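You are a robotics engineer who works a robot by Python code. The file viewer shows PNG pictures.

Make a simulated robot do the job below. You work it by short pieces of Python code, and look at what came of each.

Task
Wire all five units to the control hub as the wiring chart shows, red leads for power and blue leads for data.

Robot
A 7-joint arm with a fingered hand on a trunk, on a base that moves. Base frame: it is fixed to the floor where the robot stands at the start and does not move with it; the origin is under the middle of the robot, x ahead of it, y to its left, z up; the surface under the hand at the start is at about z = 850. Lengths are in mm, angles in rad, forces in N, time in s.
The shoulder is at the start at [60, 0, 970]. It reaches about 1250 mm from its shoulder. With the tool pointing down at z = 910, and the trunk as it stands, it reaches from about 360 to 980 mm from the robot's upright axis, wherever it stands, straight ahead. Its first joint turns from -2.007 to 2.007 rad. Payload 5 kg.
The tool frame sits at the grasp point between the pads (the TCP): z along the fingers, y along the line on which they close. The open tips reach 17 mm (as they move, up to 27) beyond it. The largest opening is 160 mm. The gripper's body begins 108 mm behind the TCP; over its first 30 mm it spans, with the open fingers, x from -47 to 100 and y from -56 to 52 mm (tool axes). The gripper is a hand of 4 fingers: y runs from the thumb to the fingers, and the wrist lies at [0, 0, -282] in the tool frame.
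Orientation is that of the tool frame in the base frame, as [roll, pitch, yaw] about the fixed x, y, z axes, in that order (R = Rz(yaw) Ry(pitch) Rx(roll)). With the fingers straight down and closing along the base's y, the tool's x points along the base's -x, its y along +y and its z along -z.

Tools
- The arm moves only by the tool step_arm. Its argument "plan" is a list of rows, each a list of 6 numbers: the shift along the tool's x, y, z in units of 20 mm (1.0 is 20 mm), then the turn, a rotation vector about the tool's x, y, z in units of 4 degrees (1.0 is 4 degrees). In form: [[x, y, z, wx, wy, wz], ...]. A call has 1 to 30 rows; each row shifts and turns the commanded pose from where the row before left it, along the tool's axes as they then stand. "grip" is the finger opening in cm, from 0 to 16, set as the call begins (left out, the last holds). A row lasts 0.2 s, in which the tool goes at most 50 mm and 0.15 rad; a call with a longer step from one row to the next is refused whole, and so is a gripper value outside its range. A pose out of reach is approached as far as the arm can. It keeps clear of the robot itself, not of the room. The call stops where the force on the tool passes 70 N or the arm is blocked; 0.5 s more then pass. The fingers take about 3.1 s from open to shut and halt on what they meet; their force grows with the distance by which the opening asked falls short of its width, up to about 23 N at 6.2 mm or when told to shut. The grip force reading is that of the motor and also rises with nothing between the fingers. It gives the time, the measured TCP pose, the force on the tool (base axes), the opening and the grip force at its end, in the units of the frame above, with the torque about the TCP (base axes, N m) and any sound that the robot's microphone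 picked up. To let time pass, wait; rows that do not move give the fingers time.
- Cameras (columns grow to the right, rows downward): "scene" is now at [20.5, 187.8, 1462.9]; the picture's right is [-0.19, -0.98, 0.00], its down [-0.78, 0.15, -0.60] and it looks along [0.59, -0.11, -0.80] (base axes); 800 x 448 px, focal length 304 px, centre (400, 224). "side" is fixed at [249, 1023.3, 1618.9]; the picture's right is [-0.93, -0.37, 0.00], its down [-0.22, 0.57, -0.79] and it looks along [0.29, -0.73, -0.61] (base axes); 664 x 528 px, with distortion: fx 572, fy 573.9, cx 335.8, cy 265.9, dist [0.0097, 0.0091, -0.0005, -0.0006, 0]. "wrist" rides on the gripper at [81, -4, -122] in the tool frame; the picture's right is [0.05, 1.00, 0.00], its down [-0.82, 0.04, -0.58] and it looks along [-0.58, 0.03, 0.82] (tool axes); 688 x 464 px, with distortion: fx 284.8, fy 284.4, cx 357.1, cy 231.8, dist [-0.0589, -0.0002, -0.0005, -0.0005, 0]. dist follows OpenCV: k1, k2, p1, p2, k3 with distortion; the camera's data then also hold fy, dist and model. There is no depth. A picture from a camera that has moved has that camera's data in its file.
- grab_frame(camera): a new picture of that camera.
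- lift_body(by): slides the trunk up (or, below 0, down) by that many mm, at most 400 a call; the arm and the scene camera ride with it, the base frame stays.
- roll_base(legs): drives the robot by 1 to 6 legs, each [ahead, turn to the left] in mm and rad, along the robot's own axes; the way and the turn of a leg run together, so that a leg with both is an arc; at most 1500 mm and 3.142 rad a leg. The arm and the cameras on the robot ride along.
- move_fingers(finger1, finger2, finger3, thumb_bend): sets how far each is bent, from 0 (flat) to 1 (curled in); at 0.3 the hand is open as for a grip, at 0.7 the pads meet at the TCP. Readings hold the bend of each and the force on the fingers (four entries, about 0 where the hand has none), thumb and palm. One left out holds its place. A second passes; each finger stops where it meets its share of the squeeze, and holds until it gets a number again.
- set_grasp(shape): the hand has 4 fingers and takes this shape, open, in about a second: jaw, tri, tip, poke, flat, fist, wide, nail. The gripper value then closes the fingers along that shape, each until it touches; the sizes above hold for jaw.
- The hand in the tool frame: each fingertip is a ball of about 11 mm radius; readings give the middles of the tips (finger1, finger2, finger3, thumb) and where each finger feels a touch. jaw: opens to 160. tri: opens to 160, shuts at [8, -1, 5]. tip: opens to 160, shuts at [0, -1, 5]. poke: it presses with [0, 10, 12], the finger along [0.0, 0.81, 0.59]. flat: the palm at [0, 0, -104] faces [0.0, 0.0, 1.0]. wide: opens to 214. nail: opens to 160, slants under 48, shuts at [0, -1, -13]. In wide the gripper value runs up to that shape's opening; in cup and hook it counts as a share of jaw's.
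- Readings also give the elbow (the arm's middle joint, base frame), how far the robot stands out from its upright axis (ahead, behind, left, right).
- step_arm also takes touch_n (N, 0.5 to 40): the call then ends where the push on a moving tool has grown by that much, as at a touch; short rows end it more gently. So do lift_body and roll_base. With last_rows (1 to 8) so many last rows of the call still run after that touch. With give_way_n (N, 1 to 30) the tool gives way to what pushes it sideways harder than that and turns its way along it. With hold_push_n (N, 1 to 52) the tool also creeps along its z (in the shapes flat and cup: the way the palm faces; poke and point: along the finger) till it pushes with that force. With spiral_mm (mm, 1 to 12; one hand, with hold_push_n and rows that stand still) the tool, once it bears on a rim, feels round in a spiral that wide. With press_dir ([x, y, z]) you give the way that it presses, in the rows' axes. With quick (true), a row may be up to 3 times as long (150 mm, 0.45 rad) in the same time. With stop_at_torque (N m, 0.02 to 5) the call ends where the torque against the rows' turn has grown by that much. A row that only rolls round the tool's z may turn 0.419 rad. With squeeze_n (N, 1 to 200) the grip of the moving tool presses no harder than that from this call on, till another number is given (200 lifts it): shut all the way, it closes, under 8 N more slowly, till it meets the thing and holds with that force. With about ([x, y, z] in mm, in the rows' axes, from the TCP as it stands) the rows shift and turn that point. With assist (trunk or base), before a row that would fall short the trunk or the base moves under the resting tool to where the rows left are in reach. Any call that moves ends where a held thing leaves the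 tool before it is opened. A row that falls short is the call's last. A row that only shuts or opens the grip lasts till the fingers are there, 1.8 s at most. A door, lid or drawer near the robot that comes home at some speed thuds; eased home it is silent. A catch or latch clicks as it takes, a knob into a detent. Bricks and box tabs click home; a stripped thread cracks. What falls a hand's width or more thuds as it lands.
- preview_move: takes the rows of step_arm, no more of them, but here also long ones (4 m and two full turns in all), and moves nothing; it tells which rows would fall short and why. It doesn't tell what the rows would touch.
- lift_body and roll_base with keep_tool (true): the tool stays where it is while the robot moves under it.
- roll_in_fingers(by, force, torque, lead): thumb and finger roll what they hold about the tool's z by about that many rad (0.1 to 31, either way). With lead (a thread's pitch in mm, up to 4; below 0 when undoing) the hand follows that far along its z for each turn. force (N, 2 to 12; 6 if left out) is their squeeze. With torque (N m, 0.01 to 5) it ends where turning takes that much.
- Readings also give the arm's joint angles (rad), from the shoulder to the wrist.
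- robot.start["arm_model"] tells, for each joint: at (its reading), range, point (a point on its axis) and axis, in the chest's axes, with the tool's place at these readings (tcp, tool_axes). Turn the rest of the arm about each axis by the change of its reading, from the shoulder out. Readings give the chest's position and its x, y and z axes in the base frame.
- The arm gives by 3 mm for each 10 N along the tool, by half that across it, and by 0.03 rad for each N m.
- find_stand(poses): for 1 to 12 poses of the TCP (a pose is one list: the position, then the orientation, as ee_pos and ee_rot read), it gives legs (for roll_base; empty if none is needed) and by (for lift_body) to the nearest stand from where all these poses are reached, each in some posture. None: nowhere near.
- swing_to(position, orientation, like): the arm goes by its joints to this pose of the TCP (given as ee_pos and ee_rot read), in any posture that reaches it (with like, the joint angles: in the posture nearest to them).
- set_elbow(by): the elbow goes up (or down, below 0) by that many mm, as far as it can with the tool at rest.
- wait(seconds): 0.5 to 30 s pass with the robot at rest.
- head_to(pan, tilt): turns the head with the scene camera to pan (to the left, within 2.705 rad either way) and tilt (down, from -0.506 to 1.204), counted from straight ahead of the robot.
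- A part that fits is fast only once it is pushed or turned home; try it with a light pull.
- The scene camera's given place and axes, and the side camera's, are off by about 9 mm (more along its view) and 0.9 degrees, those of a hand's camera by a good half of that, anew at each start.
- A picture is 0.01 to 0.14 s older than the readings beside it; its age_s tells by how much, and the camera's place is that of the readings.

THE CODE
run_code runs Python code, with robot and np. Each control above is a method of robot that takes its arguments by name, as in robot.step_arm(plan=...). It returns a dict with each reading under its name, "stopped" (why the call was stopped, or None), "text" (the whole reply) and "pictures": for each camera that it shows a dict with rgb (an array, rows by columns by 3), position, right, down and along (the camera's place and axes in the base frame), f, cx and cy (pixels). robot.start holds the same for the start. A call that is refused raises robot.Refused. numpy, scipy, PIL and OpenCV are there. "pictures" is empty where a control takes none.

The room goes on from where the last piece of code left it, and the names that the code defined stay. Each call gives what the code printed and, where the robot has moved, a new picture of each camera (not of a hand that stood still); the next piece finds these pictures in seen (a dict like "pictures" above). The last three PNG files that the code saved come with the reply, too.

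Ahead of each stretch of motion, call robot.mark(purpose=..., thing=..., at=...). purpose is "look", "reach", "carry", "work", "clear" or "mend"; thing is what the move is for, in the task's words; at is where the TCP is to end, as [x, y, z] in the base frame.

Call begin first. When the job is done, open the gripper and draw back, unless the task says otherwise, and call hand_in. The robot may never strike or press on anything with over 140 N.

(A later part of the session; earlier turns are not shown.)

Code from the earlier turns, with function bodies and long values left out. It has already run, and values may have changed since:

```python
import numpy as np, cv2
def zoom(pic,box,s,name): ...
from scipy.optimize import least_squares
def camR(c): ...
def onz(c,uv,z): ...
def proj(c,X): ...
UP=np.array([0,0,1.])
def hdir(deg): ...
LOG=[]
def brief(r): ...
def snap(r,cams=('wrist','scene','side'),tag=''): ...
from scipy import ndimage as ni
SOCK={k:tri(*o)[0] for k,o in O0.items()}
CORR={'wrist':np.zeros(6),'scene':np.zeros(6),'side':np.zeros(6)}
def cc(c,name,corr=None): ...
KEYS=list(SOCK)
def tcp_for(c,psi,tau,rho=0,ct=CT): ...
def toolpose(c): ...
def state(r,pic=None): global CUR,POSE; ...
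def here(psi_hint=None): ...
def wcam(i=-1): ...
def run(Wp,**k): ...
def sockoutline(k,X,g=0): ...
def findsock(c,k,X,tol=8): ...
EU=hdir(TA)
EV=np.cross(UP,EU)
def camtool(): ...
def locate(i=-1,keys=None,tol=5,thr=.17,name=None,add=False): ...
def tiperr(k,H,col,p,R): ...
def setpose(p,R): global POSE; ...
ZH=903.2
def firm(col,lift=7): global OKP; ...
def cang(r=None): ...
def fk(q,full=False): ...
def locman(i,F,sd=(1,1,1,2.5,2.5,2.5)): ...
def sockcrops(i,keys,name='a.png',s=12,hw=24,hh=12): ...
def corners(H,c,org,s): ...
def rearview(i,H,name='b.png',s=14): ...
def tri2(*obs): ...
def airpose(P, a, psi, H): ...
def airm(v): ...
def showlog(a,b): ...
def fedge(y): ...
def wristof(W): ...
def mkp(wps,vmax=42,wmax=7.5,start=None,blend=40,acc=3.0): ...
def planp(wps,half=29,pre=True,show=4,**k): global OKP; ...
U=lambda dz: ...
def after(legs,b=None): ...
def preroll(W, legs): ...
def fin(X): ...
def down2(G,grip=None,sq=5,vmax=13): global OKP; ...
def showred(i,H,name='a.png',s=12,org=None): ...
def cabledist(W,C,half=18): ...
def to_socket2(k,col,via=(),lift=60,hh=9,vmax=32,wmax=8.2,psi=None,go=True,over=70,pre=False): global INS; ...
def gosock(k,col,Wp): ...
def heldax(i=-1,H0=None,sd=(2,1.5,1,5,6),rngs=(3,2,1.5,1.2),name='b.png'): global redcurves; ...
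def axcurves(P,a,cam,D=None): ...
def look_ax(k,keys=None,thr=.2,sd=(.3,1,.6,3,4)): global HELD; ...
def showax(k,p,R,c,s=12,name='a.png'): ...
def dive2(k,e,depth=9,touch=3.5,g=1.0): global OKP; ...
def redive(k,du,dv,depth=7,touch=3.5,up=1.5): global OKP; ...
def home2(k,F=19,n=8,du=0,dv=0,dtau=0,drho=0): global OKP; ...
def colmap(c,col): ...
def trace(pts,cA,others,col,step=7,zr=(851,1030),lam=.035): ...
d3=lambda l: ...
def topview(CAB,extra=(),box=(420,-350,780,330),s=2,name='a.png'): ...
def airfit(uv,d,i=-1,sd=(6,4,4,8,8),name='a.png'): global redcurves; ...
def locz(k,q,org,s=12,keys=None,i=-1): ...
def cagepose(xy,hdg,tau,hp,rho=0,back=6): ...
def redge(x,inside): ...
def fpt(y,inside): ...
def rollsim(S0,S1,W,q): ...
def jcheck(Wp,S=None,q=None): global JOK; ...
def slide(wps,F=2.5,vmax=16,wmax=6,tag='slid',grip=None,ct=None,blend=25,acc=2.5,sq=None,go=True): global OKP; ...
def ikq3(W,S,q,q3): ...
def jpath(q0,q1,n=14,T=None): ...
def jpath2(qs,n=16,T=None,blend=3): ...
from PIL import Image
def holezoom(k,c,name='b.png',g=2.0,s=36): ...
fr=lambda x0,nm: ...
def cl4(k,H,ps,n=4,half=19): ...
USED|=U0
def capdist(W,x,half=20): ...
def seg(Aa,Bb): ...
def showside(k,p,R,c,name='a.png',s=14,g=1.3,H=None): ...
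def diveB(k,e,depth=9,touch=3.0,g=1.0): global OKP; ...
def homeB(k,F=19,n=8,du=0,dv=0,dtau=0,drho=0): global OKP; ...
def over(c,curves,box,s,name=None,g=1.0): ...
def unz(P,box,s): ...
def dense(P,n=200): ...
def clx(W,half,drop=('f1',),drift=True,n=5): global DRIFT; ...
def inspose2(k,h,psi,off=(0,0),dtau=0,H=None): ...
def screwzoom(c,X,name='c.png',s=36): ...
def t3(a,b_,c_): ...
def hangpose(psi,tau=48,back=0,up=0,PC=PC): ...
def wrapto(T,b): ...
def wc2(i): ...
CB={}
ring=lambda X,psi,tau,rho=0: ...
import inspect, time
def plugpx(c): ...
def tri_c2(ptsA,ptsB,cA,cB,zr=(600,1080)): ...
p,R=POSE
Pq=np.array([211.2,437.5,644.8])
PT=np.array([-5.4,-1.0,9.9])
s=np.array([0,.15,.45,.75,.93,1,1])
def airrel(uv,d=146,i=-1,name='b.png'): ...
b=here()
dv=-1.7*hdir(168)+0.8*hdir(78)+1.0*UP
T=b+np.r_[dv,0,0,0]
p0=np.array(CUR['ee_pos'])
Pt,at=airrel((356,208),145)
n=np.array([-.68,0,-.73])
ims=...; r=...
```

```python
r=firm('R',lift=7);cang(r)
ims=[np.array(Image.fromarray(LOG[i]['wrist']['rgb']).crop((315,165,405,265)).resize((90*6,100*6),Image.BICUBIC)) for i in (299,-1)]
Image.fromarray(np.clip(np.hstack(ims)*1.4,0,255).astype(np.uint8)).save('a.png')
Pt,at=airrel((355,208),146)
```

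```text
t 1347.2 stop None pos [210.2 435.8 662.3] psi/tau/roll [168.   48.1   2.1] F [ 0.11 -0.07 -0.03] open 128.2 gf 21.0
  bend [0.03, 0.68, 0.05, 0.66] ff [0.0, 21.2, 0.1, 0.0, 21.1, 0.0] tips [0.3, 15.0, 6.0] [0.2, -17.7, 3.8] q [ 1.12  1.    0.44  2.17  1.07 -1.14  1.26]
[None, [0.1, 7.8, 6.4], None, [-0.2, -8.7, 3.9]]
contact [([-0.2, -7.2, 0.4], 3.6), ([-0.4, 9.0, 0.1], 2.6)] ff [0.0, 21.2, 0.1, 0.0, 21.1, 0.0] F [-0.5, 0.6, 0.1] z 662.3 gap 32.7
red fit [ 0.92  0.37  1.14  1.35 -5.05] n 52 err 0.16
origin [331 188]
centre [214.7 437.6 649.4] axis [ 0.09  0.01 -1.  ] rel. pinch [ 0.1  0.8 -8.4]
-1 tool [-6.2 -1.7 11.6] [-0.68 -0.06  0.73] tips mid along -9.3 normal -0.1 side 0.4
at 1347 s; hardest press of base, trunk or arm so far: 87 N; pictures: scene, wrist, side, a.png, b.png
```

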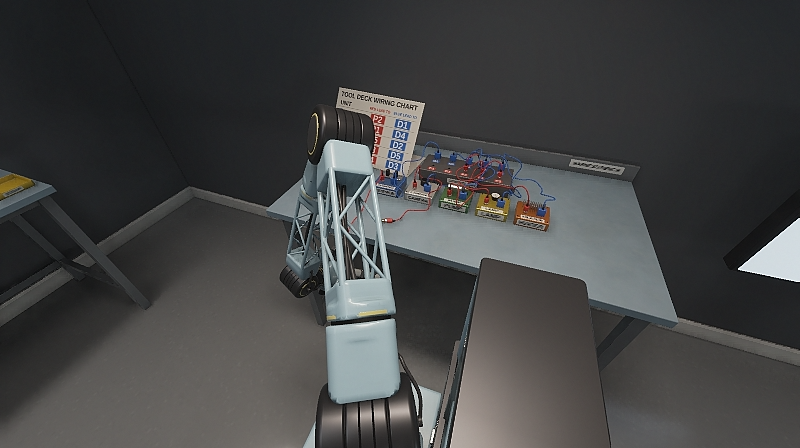

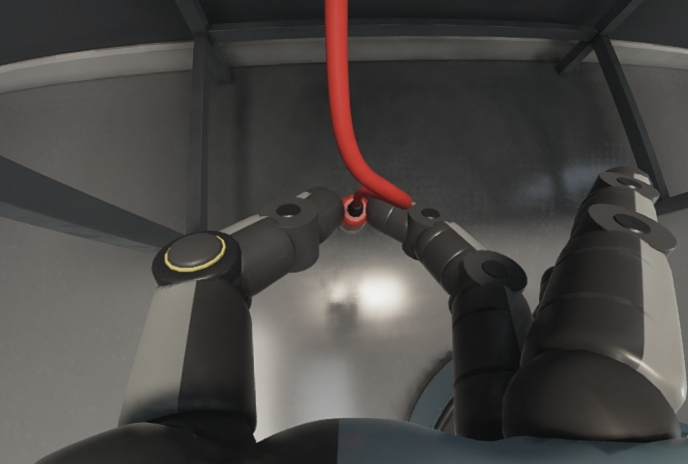

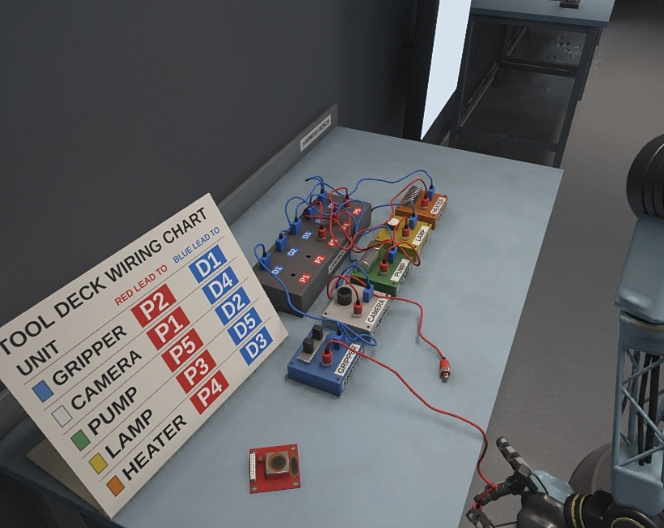

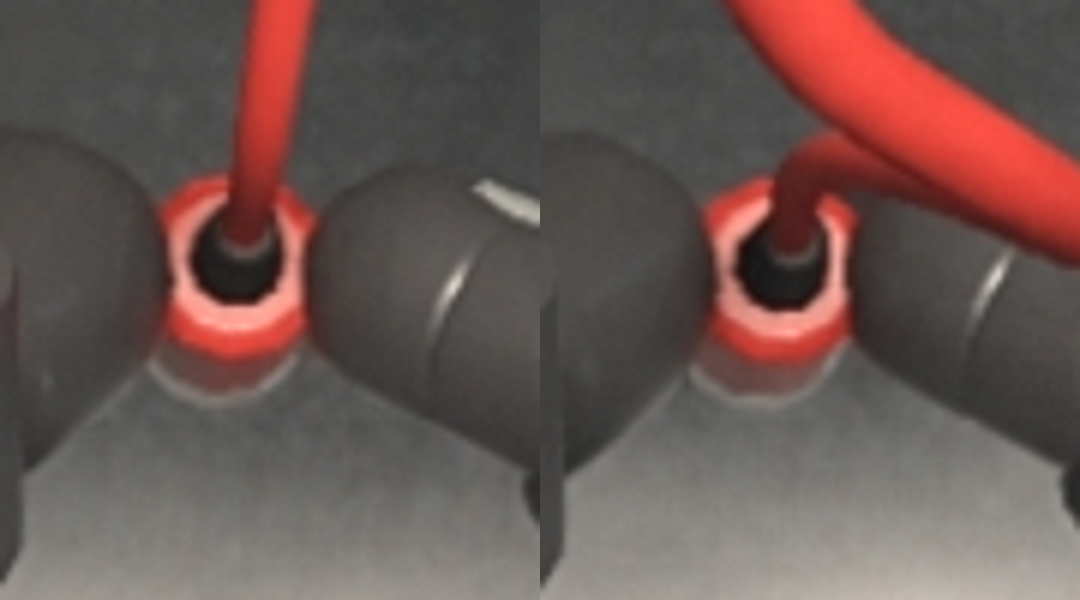

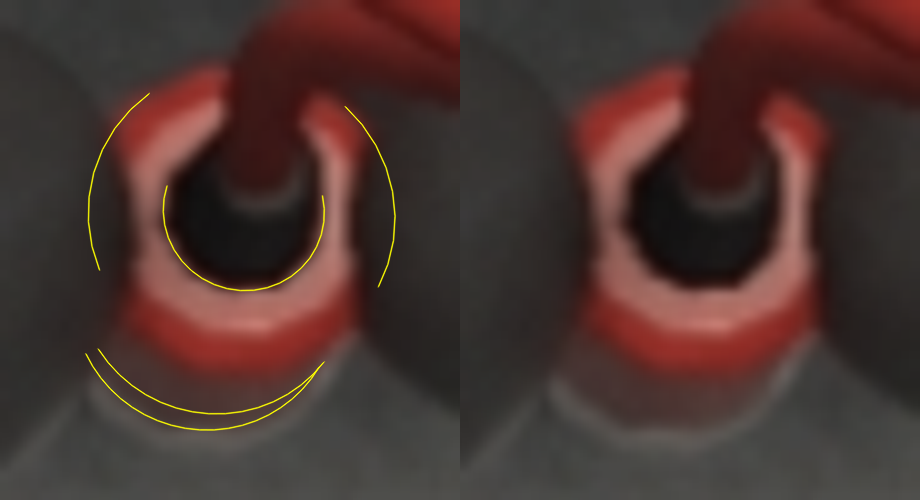

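```python
a0=np.array([-.735,-.045,.675]);a0/=np.linalg.norm(a0);w=np.array([0,-1.,0]);w-=(w@a0)*a0;w/=np.linalg.norm(w)
HELD=heldax(-1,(np.array([-6.6,-1.7,11.1]),np.array([a0,w,np.cross(a0,w)]).T),sd=(1,1,1,3,3),rngs=(1.5,1.2,1.0))
b=here()
for ps_ in (-28,-20,-35):
    Ti=wrapto(inspose2('P2',-11,ps_),b);print(ps_,np.round(Ti,1),clx(Ti,17,drop=(),drift=False))
    for k,C in CB.items(): print('   ',k,{n:v[0] for n,v in cabledist(Ti,np.array(C),17).items()})
T=wrapto(inspose2('P2',32,-28),b)
Wp=planp([np.r_[165,438,760,b[3:]],np.r_[165,432,930,b[3]-3,b[4:]],np.r_[260,420,1030,b[3]-6,b[4:]],np.r_[440,350,1060,T[3]+4,T[4:]],T+np.array([-25,18,55,0,0,0]),T],half=17,vmax=32,wmax=5,blend=60);jcheck(Wp)
print(np.round(Wp[::3]))
```

```text
red fit [ 0.07 -0.07 -0.43  0.83 -0.68] n 64 err 0.21
held [-6.87 -1.76 10.89] tilt 43.2 yaw -3.4 tips [array([ -9.6, -16.2,   1.3]), array([-9. , 16.5, -0.3])]
origin [330 189]
-28 [ 641.3  171.6  936.7 -208.    46.8    3.4] [(6.1, 'hub', 'nail'), (9.5, 'hub', 'thumb'), (11.7, 'hub', 'f2'), (12.4, 'feat p', 'f3'), (26.0, 'plug P3', 'f2')]
    hR {'f2': 10, 'f3': 14}
    lR {'f3': 18}
    pR {}
    pB {'f3': 5}
-20 [ 641.3  171.1  936.7 -200.    46.8    3.4] [(6.1, 'hub', 'nail'), (9.5, 'hub', 'thumb'), (11.7, 'hub', 'f2'), (20.9, 'hub', 'f3'), (22.2, 'plug P3', 'f2')]
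    hR {'f2': 8, 'f1': 13, 'f3': 4}
    lR {'f3': 19}
    pR {'f1': 23, 'f3': 15}
    pB {'f1': 22, 'f3': 2}
-35 [ 641.4  172.   936.7 -215.    46.8    3.4] [(6.1, 'hub', 'nail'), (6.7, 'feat p', 'f3'), (9.5, 'hub', 'thumb'), (11.7, 'hub', 'f2'), (29.4, 'plug P3', 'f2')]
    hR {'f2': 13, 'f3': 23}
    lR {'f3': 10}
    pR {}
    pB {'f3': 17}
clear: table/cam 38.7@0, plug P3/f2 44.9@31, plug D2/nail 46.4@31, table/nail 46.8@7
31 rows; every row is in reach
q1 1.11..1.62 q2 0.33..1.00 q3 0.44..0.66 q4max 2.32 q5 1.07..1.84 |q6|min 0.83 q7 -0.10..1.26 err 0.000 chest 0.04 end [ 1.62  0.83  0.46  1.31  1.79 -0.83 -0.08] 
[[ 210.  437.  662. -192.   48.    2.]
 [ 186.  438.  713. -192.   48.    2.]
 [ 165.  436.  804. -193.   48.    2.]
 [ 165.  433.  899. -194.   48.    2.]
 [ 211.  426.  978. -196.   48.    2.]
 [ 283.  411. 1033. -199.   48.    2.]
 [ 370.  377. 1048. -202.   47.    3.]
 [ 454.  336. 1057. -204.   47.    3.]
 [ 524.  273. 1048. -206.   47.    3.]
 [ 594.  210. 1037. -207.   47.    3.]
 [ 638.  174.  987. -208.   47.    3.]]
at 1347 s; hardest press of base, trunk or arm so far: 87 N; pictures: scene, wrist, side, b.png
```

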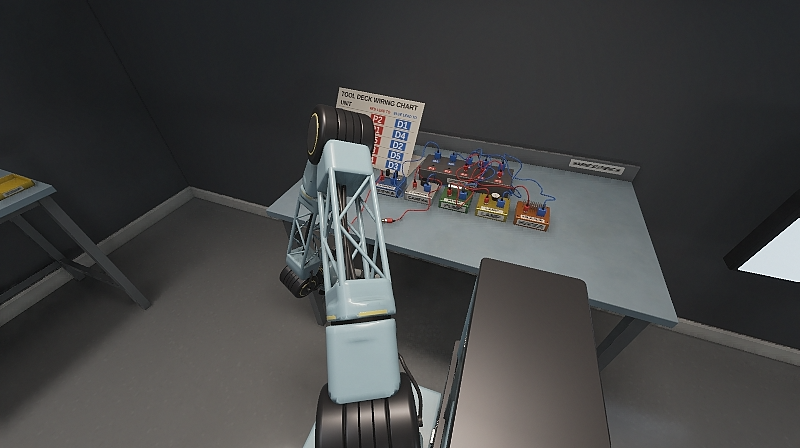

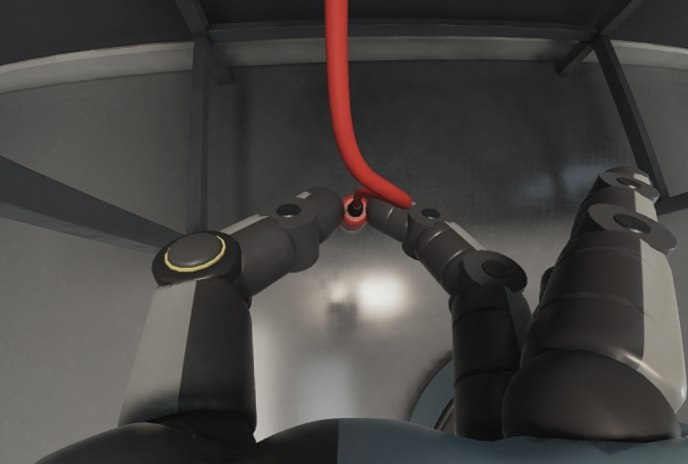

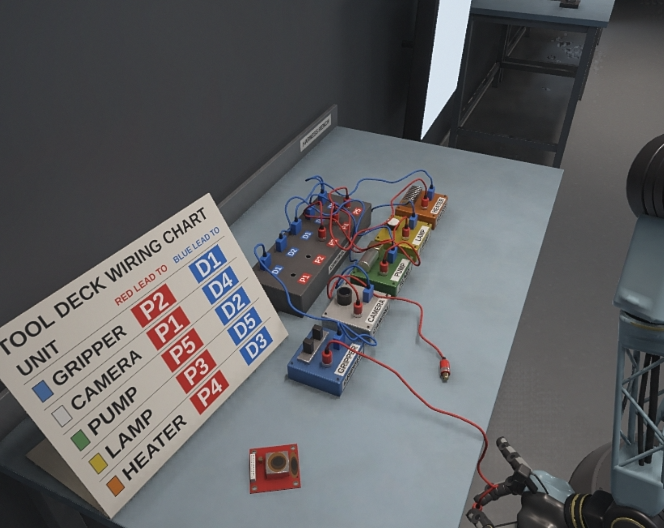

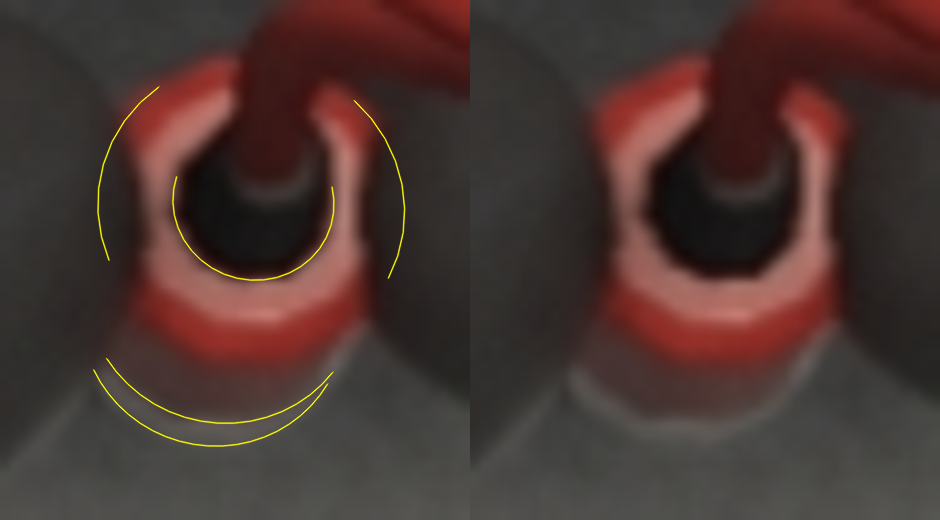

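```python
b=here()
W1=np.r_[400,370,1050,T[3]+5,T[4:]]
Wp=planp([np.r_[168,438,760,b[3:]],np.r_[168,432,930,b[3]-3,b[4:]],np.r_[260,420,1025,b[3]-6,b[4:]],W1],half=17,vmax=32,wmax=5,blend=60);jcheck(Wp)
robot.mark(purpose='carry',thing="gripper's red lead to socket P2",at=T[:3].round().tolist())
r=run(Wp);cang(r)
zoom(LOG[-1]['side'],(270,180,560,470),3,'a.png')
```

```text
clear: table/cam 38.7@0, table/nail 43.8@7, table/thumb 47.7@7, table/f2 53.7@7
20 rows; every row is in reach
q1 1.11..1.44 q2 0.34..1.00 q3 0.44..0.65 q4max 2.31 q5 1.07..1.83 |q6|min 0.96 q7 0.23..1.26 err 0.000 chest -0.06 end [ 1.44  0.47  0.58  1.8   1.83 -0.98  0.23] 
t 1351.7 stop None pos [ 399.4  368.4 1052.2] psi/tau/roll [156.7  46.8   3.4] F [-0.4 -0.6  0.4] open 127.4 gf 21.0
  bend [0.04, 0.68, 0.03, 0.66] ff [0.1, 20.8, 0.0, 0.1, 20.7, 0.1] tips [0.3, 15.0, 6.0] [0.2, -17.7, 3.8] q [ 1.44  0.46  0.58  1.8   1.83 -0.98  0.23]
  miss [ 0.44 -0.89  1.68  0.    0.07 -0.13] []
contact [([-0.2, -7.0, 0.3], 2.9), ([-0.5, 9.6, 0.8], 5.6)] ff [0.1, 20.8, 0.0, 0.1, 20.7, 0.1] F [-0.4, -0.6, 0.4] z 1052.2 gap 32.7
at 1352 s; hardest press of base, trunk or arm so far: 87 N; pictures: scene, wrist, side, a.png
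```

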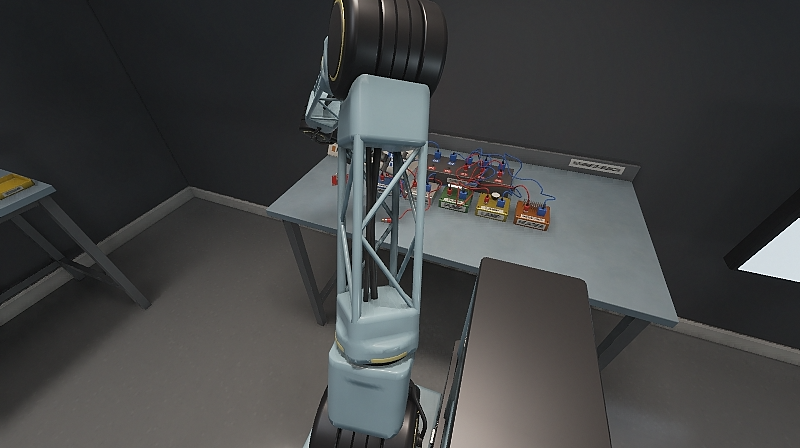

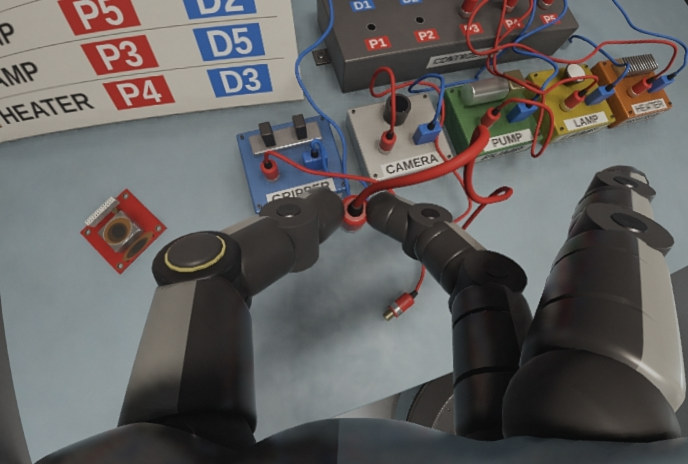

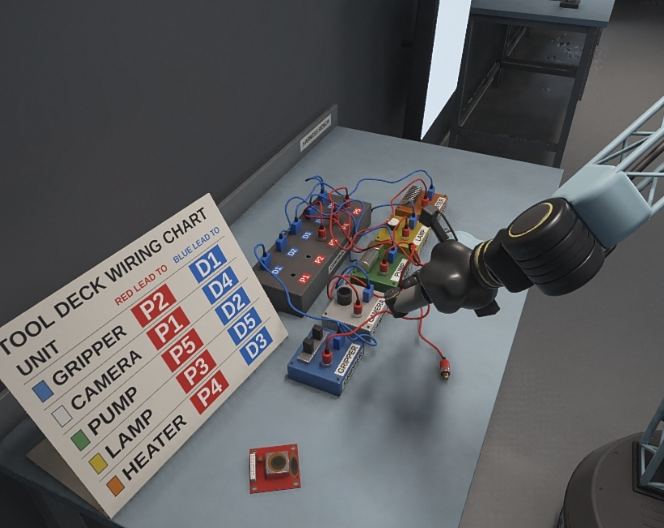

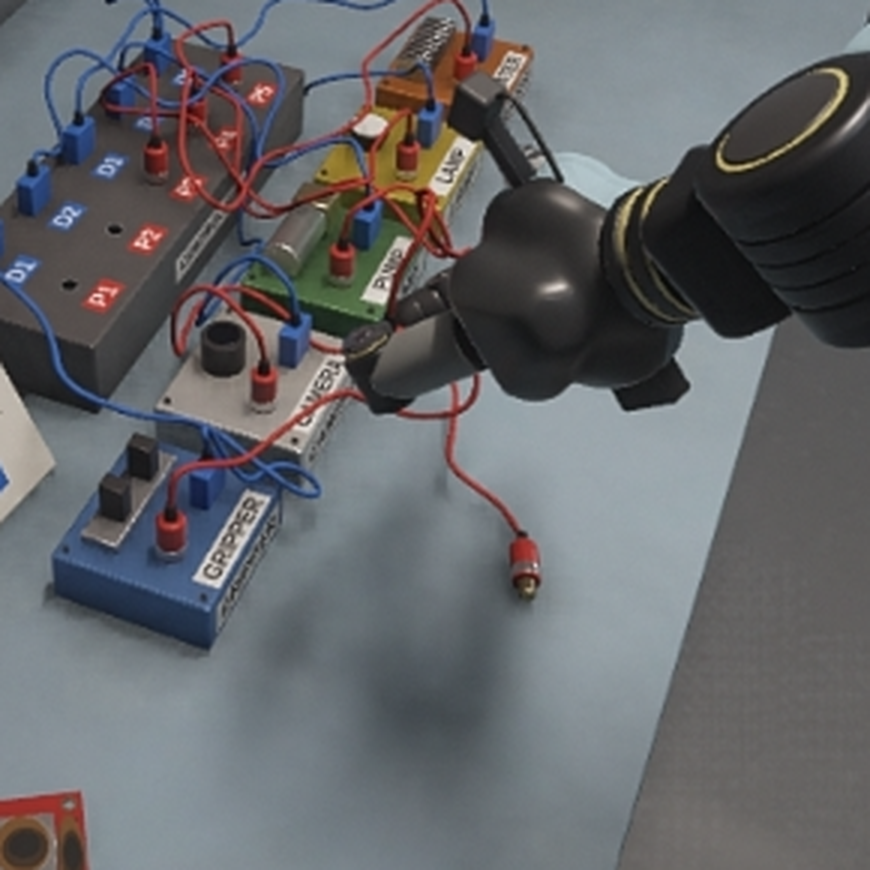

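```python
b=here()
W2=T+np.array([-14,10,45,0,0,0])
Wp=planp([np.r_[520,285,1062,T[3]+2,T[4:]],T+np.array([-35,25,68,0,0,0]),W2],half=17,vmax=30,wmax=5,blend=50);jcheck(Wp)
r=run(Wp,tag='above P2');cang(r)
zoom(LOG[-1]['side'],(240,150,480,400),4,'a.png')
```

```text
clear: chart/thumb 65.9@13, plug P3/f2 86.5@13, plug D2/nail 88.4@13, plug D2/thumb 91.6@13
13 rows; every row is in reach
q1 1.44..1.63 q2 0.47..0.77 q3 0.49..0.58 q4max 1.80 q5 1.83..1.85 |q6|min 0.87 q7 -0.12..0.23 err 0.000 chest 0.04 end [ 1.63  0.77  0.49  1.32  1.84 -0.87 -0.12] 
t 1355.0 stop None pos [ 624.9  181.3 1024.4] psi/tau/roll [152.3  47.1   3.7] F [-0.3  0.1  0.2] open 127.4 gf 20.3
  bend [0.04, 0.68, 0.03, 0.66] ff [0.0, 20.4, 0.0, 0.0, 20.5, 0.1] tips [0.3, 15.0, 6.0] [0.2, -17.7, 3.8] q [ 1.64  0.76  0.5   1.34  1.82 -0.87 -0.11]
  miss [-2.04  0.11 -0.27  0.17  0.19  0.18] []
contact [([-0.7, -7.1, 0.3], 6.1), ([-0.5, 8.5, -0.1], 3.4)] ff [0.0, 20.4, 0.0, 0.0, 20.5, 0.1] F [-0.3, 0.1, 0.2] z 1024.4 gap 32.7
at 1355 s; hardest press of base, trunk or arm so far: 87 N; pictures: scene, wrist, side, a.png
```

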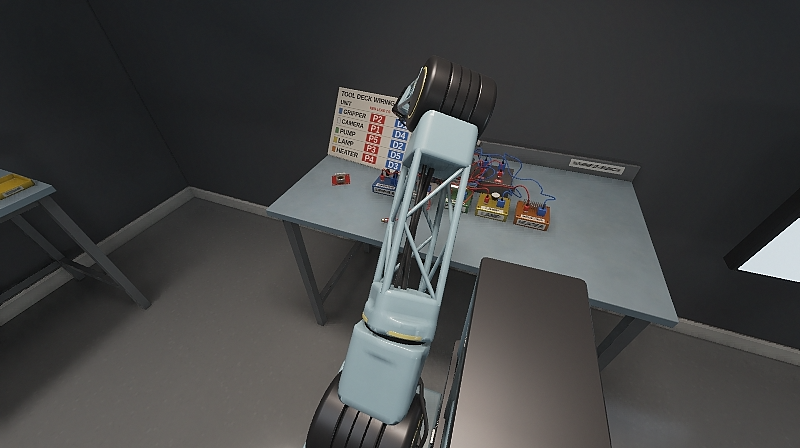

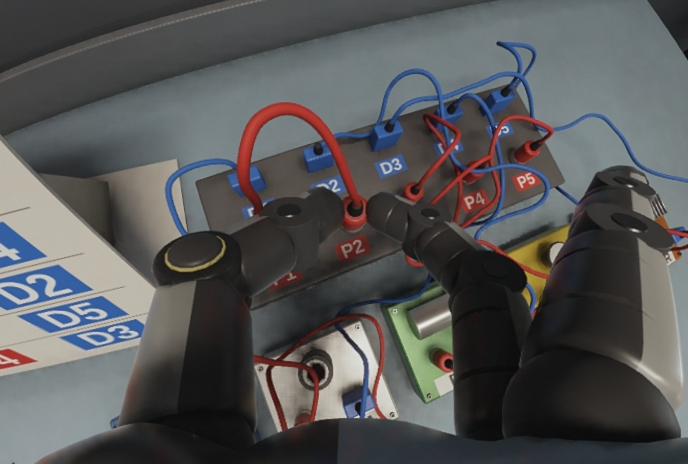

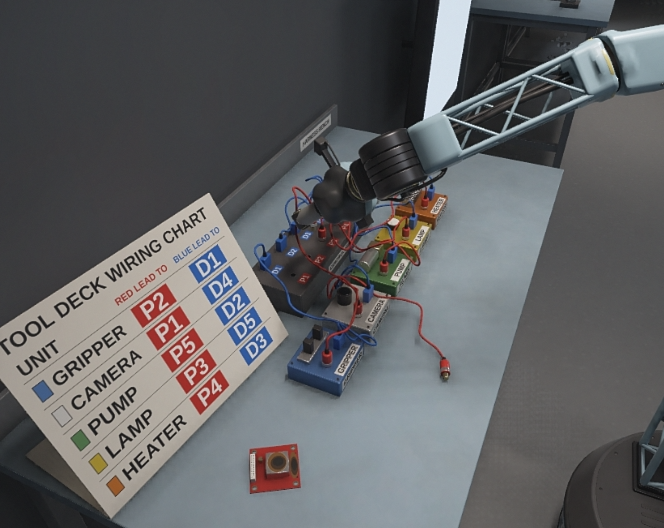

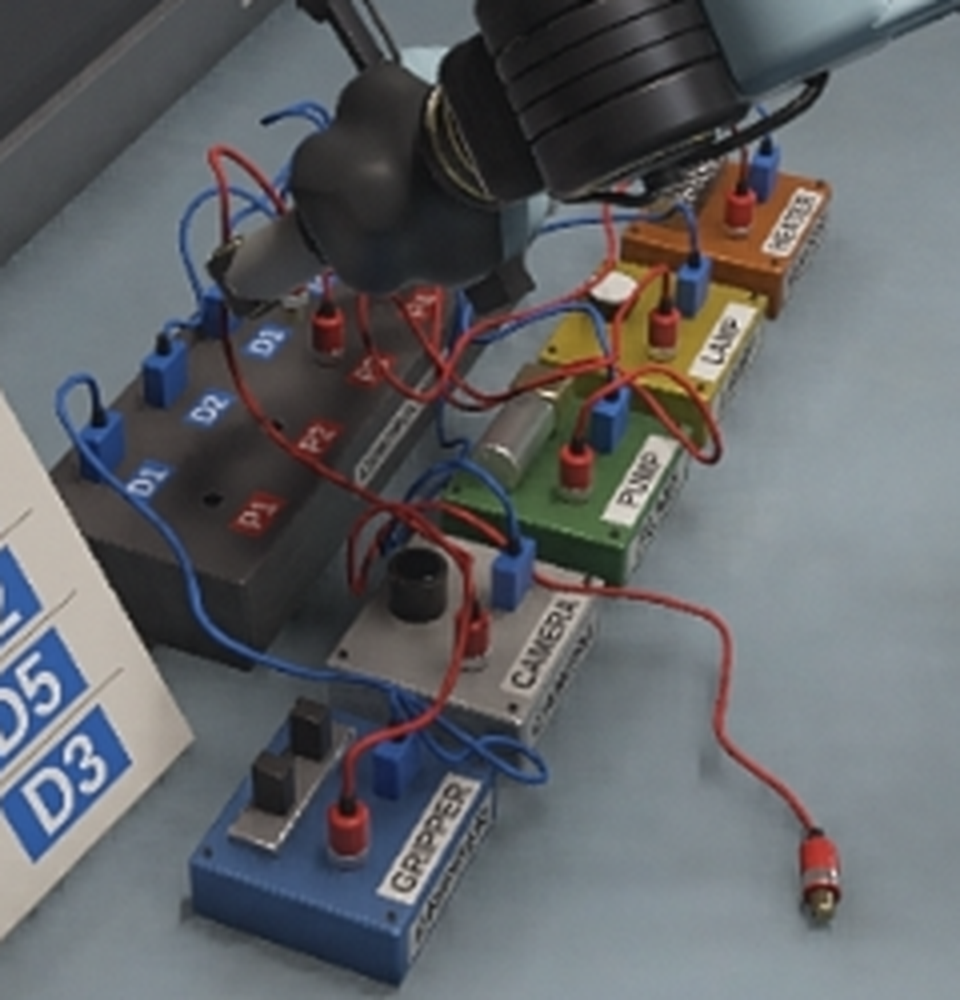

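```python
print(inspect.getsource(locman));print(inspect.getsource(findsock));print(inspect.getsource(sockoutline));print(USED,KEYS)
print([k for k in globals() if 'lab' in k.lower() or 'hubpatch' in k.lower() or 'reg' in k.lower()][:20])
ims=[np.array(Image.fromarray(LOG[i]['wrist']['rgb']).crop((270,160,420,300)).resize((150*3,140*3),Image.BICUBIC)) for i in (300,301,-1)]
Image.fromarray(np.clip(np.hstack(ims)*1.3,0,255).astype(np.uint8)).save('a.png')
c=wcam(-1);print(proj(c,np.array([SOCK['P1'],SOCK['P2']])))
```

```text
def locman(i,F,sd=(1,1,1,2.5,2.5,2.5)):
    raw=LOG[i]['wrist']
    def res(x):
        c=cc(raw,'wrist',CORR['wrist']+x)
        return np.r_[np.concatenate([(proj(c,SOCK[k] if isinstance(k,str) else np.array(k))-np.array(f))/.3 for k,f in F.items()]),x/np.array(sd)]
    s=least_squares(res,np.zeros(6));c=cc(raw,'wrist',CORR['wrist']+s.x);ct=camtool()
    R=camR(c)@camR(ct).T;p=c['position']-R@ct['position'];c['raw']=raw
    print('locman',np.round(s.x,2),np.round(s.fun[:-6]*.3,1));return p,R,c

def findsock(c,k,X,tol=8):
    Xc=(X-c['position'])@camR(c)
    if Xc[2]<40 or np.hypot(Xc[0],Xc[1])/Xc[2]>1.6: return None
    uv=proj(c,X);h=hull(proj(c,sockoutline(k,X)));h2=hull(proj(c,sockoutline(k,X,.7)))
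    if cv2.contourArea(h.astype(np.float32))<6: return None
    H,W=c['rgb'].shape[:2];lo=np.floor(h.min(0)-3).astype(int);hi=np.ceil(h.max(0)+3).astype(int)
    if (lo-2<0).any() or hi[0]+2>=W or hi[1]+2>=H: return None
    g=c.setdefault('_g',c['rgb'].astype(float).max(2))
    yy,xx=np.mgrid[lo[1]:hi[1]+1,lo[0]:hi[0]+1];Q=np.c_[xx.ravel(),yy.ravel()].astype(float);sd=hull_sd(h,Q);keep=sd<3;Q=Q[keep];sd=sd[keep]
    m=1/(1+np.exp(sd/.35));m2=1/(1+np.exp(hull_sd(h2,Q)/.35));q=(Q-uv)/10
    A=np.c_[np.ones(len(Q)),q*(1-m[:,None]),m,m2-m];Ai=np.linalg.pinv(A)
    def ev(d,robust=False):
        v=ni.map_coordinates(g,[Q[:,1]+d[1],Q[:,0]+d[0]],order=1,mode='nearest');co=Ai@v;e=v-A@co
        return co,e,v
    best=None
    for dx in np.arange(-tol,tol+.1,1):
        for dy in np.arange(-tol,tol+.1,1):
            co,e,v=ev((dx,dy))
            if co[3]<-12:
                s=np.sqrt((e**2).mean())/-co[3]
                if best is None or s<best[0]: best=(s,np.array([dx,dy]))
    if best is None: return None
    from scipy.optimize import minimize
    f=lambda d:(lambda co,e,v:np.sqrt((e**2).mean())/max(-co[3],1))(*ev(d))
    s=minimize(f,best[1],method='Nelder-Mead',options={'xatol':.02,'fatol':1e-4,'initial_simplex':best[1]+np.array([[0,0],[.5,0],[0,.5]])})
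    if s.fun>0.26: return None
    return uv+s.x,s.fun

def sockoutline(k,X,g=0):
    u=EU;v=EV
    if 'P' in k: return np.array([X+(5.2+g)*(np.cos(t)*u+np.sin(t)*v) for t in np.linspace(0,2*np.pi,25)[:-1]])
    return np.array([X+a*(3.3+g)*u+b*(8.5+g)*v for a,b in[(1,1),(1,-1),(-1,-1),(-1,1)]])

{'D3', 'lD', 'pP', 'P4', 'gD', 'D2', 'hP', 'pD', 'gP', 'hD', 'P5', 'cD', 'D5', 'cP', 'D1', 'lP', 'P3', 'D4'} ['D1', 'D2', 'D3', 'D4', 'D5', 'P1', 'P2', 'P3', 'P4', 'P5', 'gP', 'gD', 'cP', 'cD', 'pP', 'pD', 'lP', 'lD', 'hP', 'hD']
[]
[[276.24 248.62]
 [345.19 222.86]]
at 1355 s; hardest press of base, trunk or arm so far: 87 N; pictures: a.png
```

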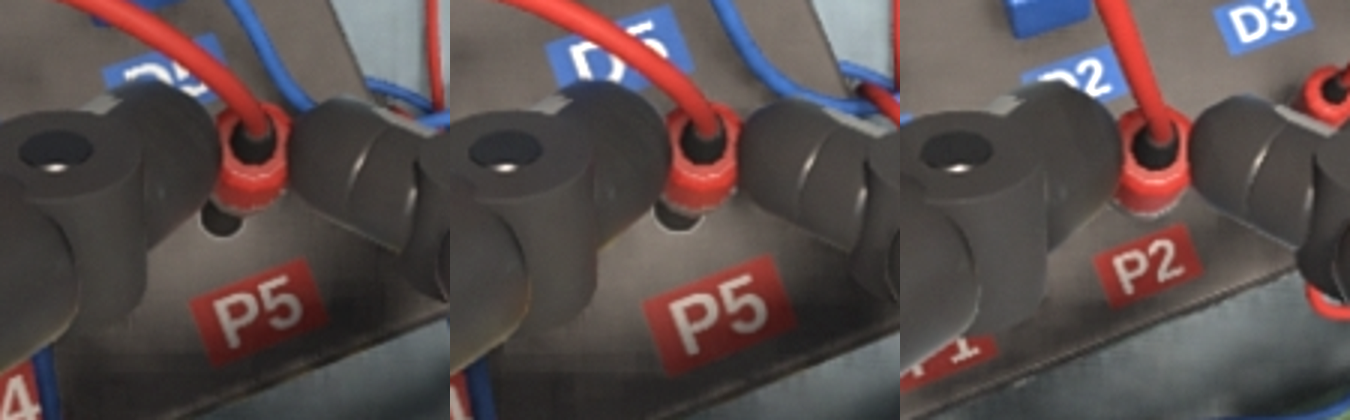

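```python
iref=[i for i,d in enumerate(LOG) if abs(d['r']['time_s']-1284.8)<.05][0];print(iref,len(LOG))
p_,R_,cref=locate(iref,['P1','P2'],tol=6,thr=.25)
ZH=SOCK['P2'][2]
LAB={'P1':(289,150),'P2':(410,155),'D1':(288,28),'D3':(528,47)}
LABP={k:onz(cref,np.array(v,float),ZH) for k,v in LAB.items()}
for k,v in LABP.items(): print(k,v.round(1),np.round([(v-SOCK[k])@EU,(v-SOCK[k])@EV],1))
gu,gv=np.meshgrid(np.arange(-11,11.1,.5),np.arange(-17,17.1,.5));GU=np.c_[gu.ravel(),gv.ravel()]
def samp(c,X,sig=.6):
    key='_s%.1f'%sig
    if key not in c: c[key]=[ni.gaussian_filter(c['rgb'][...,j].astype(float),sig) for j in range(3)]
    uv=proj(c,X);return np.array([ni.map_coordinates(c[key][j],[uv[:,1],uv[:,0]],order=1,mode='nearest') for j in range(3)]).T
PATCH={}
for k,v in LABP.items():
    X=v+GU[:,:1]*EU+GU[:,1:]*EV
    if k=='P2': X=X[GU[:,1]<9]
    PATCH[k]=(X,samp(cref,X,.9))
def locref(i,keys,sd=(1.5,1.5,1.5,3,3,3),sel=None,name='b.png'):
    i=i%len(LOG);raw=LOG[i]['wrist'];base=dict(raw);samp(base,np.array([SOCK['P1'],SOCK['P2']]),.6);samp(base,np.array([SOCK['P1'],SOCK['P2']]),1.8)
    def res(x,sig,ks):
        c=cc(base,'wrist',CORR['wrist']+x);o=[]
        for k in ks:
            X,ref=PATCH[k]
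            if sel and k in sel: m=sel[k]((X-LABP[k])@EU,(X-LABP[k])@EV);X=X[m];ref=ref[m]
            v=samp(c,X,sig);f=(X-LABP[k])@EU/10
            for ch in (0,1) if 'P' in k else (0,2):
                A=np.c_[ref[:,ch],ref[:,ch]*f,np.ones(len(f)),f];co=np.linalg.lstsq(A,v[:,ch],rcond=None)[0];o.append((v[:,ch]-A@co)/(v[:,ch].std()+5)*.9)
        return np.r_[np.concatenate(o),x/np.array(sd)]
    best=min(((np.sum(res(np.array([a,b_,0,0,0,0.]),1.8,keys[:1])**2),a,b_) for a in np.arange(-4,4.1,1) for b_ in np.arange(-4,4.1,1)));x=np.r_[best[1:],0,0,0,0]
    s=least_squares(res,x+1e-3,args=(.6,keys),loss='soft_l1',f_scale=.5,diff_step=None,x_scale=1.,jac='3-point');x=s.x
    c=cc(base,'wrist',CORR['wrist']+x);ct=camtool();R=camR(c)@camR(ct).T;p=c['position']-R@ct['position'];c['raw']=raw
    print('locref',x.round(2),'rms %.2f'%np.sqrt(np.mean(s.fun[:-6]**2)))
    if name:
        rows=[]
        for cam in (cref,c):
            rows.append(np.hstack([cv2.resize(samp(cam,LABP[k]+GU[:,:1]*EU+GU[:,1:]*EV).reshape(gu.shape+(3,)).transpose(1,0,2)[::-1,::-1].copy(),None,fx=4,fy=4,interpolation=cv2.INTER_CUBIC) for k in keys]))
        Image.fromarray(np.clip(np.vstack(rows)*1.3,0,255).astype(np.uint8)).save(name)
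    return p,R,c
p,R,c=locref(-1,['P2','D3']);print(p-POSE[0]);setpose(p,R)
HELD=heldax(-1,HELD,sd=(.5,1,.6,3,4),name='a.png',rngs=(2,1.5,1.2));e=tiperr('P2',HELD,'R',p,R)
```

```text
Traceback (most recent call last):
  File "code729", line 1, in <module>
    iref=[i for i,d in enumerate(LOG) if abs(d['r']['time_s']-1284.8)<.05][0];print(iref,len(LOG))
                                             ~~~~~~^^^^^^^^^^
KeyError: 'time_s'
at 1355 s; hardest press of base, trunk or arm so far: 87 N; pictures: none, as the robot has not moved
```

```python
iref=[i for i,d in enumerate(LOG) if abs(d['r'].get('time_s',0)-1284.8)<.05][0];print(iref,len(LOG))
p_,R_,cref=locate(iref,['P1','P2'],tol=6,thr=.25)
ZH=SOCK['P2'][2]
LAB={'P1':(289,150),'P2':(410,155),'D1':(288,28),'D3':(528,47)}
LABP={k:onz(cref,np.array(v,float),ZH) for k,v in LAB.items()}
for k,v in LABP.items(): print(k,v.round(1),np.round([(v-SOCK[k])@EU,(v-SOCK[k])@EV],1))
gu,gv=np.meshgrid(np.arange(-11,11.1,.5),np.arange(-17,17.1,.5));GU=np.c_[gu.ravel(),gv.ravel()]
def samp(c,X,sig=.6):
    key='_s%.1f'%sig
    if key not in c: c[key]=[ni.gaussian_filter(c['rgb'][...,j].astype(float),sig) for j in range(3)]
    uv=proj(c,X);return np.array([ni.map_coordinates(c[key][j],[uv[:,1],uv[:,0]],order=1,mode='nearest') for j in range(3)]).T
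PATCH={}
for k,v in LABP.items():
    X=v+GU[:,:1]*EU+GU[:,1:]*EV
    if k=='P2': X=X[GU[:,1]<9]
    PATCH[k]=(X,samp(cref,X,.9))
def locref(i,keys,sd=(1.5,1.5,1.5,3,3,3),sel=None,name='b.png'):
    i=i%len(LOG);raw=LOG[i]['wrist'];base=dict(raw);samp(base,np.array([SOCK['P1'],SOCK['P2']]),.6);samp(base,np.array([SOCK['P1'],SOCK['P2']]),1.8)
    def res(x,sig,ks):
        c=cc(base,'wrist',CORR['wrist']+x);o=[]
        for k in ks:
            X,ref=PATCH[k]
            if sel and k in sel: m=sel[k]((X-LABP[k])@EU,(X-LABP[k])@EV);X=X[m];ref=ref[m]
            v=samp(c,X,sig);f=(X-LABP[k])@EU/10
            for ch in (0,1) if 'P' in k else (0,2):
                A=np.c_[ref[:,ch],ref[:,ch]*f,np.ones(len(f)),f];co=np.linalg.lstsq(A,v[:,ch],rcond=None)[0];o.append((v[:,ch]-A@co)/(v[:,ch].std()+5)*.9)
        return np.r_[np.concatenate(o),x/np.array(sd)]
    best=min(((np.sum(res(np.array([a,b_,0,0,0,0.]),1.8,keys[:1])**2),a,b_) for a in np.arange(-4,4.1,1) for b_ in np.arange(-4,4.1,1)));x=np.r_[best[1:],0,0,0,0]
    def jac(x,sig,ks): return np.array([(res(x+.1*e,sig,ks)-res(x-.1*e,sig,ks))/.2 for e in np.eye(6)]).T
    s=least_squares(res,x,args=(.6,keys),loss='soft_l1',f_scale=.5,jac=jac,max_nfev=25);x=s.x
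    c=cc(base,'wrist',CORR['wrist']+x);ct=camtool();R=camR(c)@camR(ct).T;p=c['position']-R@ct['position'];c['raw']=raw
    print('locref',x.round(2),'rms %.2f'%np.sqrt(np.mean(s.fun[:-6]**2)))
    if name:
        rows=[]
        for cam in (cref,c):
            rows.append(np.hstack([cv2.resize(samp(cam,LABP[k]+GU[:,:1]*EU+GU[:,1:]*EV).reshape(gu.shape+(3,)).transpose(1,0,2)[::-1,::-1].copy(),None,fx=4,fy=4,interpolation=cv2.INTER_CUBIC) for k in keys]))
        Image.fromarray(np.clip(np.vstack(rows)*1.3,0,255).astype(np.uint8)).save(name)
    return p,R,c
p,R,c=locref(-1,['P2','D3']);print(p-POSE[0]);setpose(p,R)
HELD=heldax(-1,HELD,sd=(.5,1,.6,3,4),name='a.png',rngs=(2,1.5,1.2));e=tiperr('P2',HELD,'R',p,R)
```

```text
414 432
locate [ 2.92  0.82 -1.31 -0.26  1.54  0.42] {'P1': (np.float64(0.05), [-0.0, 0.0]), 'P2': (np.float64(0.06), [0.0, 0.0])}
P1 [624.  238.  911.3] [-24.6  -0.1]
P2 [619.4 170.7 911.3] [-25.2  -1.7]
D1 [684.9 234.2 911.3] [-25.6  -0.2]
D3 [677.7 103.1 911.3] [-25.1   0.3]
locref [ 2.47 -0.08 -0.68  0.45  1.17 -0.36] rms 0.18
[-1.11 -2.3   0.96]
red fit [ 0.08  0.09  0.07 -0.1  -0.78] n 65 err 0.12
held [-6.81 -1.84 11.1 ] tilt 44.0 yaw -3.3 tips [array([ -9.6, -16.3,   1.3]), array([-9.2, 16.4, -0.4])]
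origin [330 189]
tip rel. socket (u,v,h) [-17.03   6.44  77.61] lean u,v [ 0.77 -0.73] yaw -24.4
at 1355 s; hardest press of base, trunk or arm so far: 87 N; pictures: b.png, a.png
```

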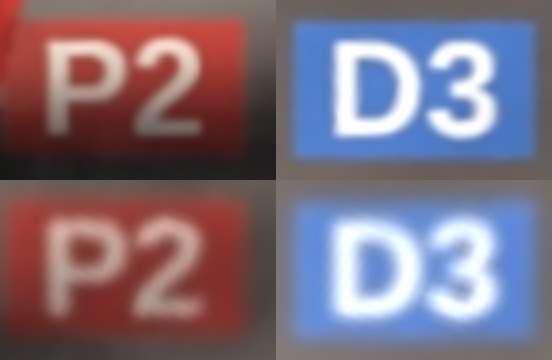

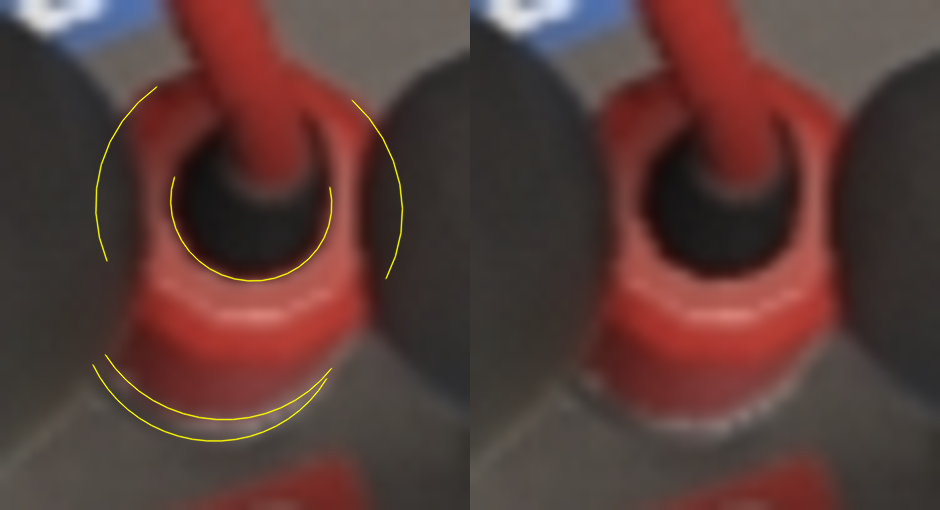

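```python
b=here();T=wrapto(inspose2('P2',18,-28),b);INS=T
Wp=planp([T+np.array([-2,1,22,0,0,0]),T],half=17,vmax=16,wmax=4,blend=20,pre=False);print(len(Wp))
robot.mark(purpose='carry',thing="gripper's red lead to socket P2",at=T[:3].round().tolist())
r=run(Wp,tag='hover P2');cang(r)
p,R,c=locref(-1,['P2','D3']);setpose(p,R)
HELD=heldax(-1,HELD,sd=(.3,1,.6,2,3),name=None,rngs=(2,1.5,1.2));e=tiperr('P2',HELD,'R',p,R);showax('P2',p,R,c,s=9)
zoom(LOG[-1]['side'],(240,150,480,400),4,'c.png')
```

```text
clear: hub/nail 35.2@7, plug P3/f2 36.7@7, feat p/f3 38.0@7, plug D2/nail 38.1@7
8
t 1356.7 stop None pos [641.1 174.  964. ] psi/tau/roll [151.9  45.9   3.4] F [ 0.1  0.1 -0.6] open 127.4 gf 21.1
  bend [0.04, 0.68, 0.03, 0.66] ff [0.1, 20.4, 0.1, 0.0, 20.4, 0.0] tips [0.3, 15.0, 6.0] [0.2, -17.7, 3.8] q [ 1.63  0.85  0.47  1.3   1.79 -0.83 -0.08]
  miss [ 1.41  2.87 -0.46 -0.17 -0.07  0.04] []
contact [([-0.6, -7.1, -0.1], 4.9), ([-0.3, 9.1, 0.3], 2.7)] ff [0.1, 20.4, 0.1, 0.0, 20.4, 0.0] F [0.1, 0.1, -0.6] z 964.0 gap 32.7
locref [ 2.49 -0.6  -0.41  0.57  1.44  1.09] rms 0.16
red fit [ 0.03  0.13  0.01  1.34 -0.12] n 63 err 0.15
held [-6.78 -2.18 11.11] tilt 44.2 yaw -4.7 tips [array([-10. , -16.4,   1.3]), array([-8.8, 16.3, -0.4])]
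tip rel. socket (u,v,h) [ 1.17  0.98 18.32] lean u,v [0.6  1.08] yaw -24.9
origin [330 190]
at 1357 s; hardest press of base, trunk or arm so far: 87 N; pictures: scene, wrist, side, b.png, a.png, c.png
```

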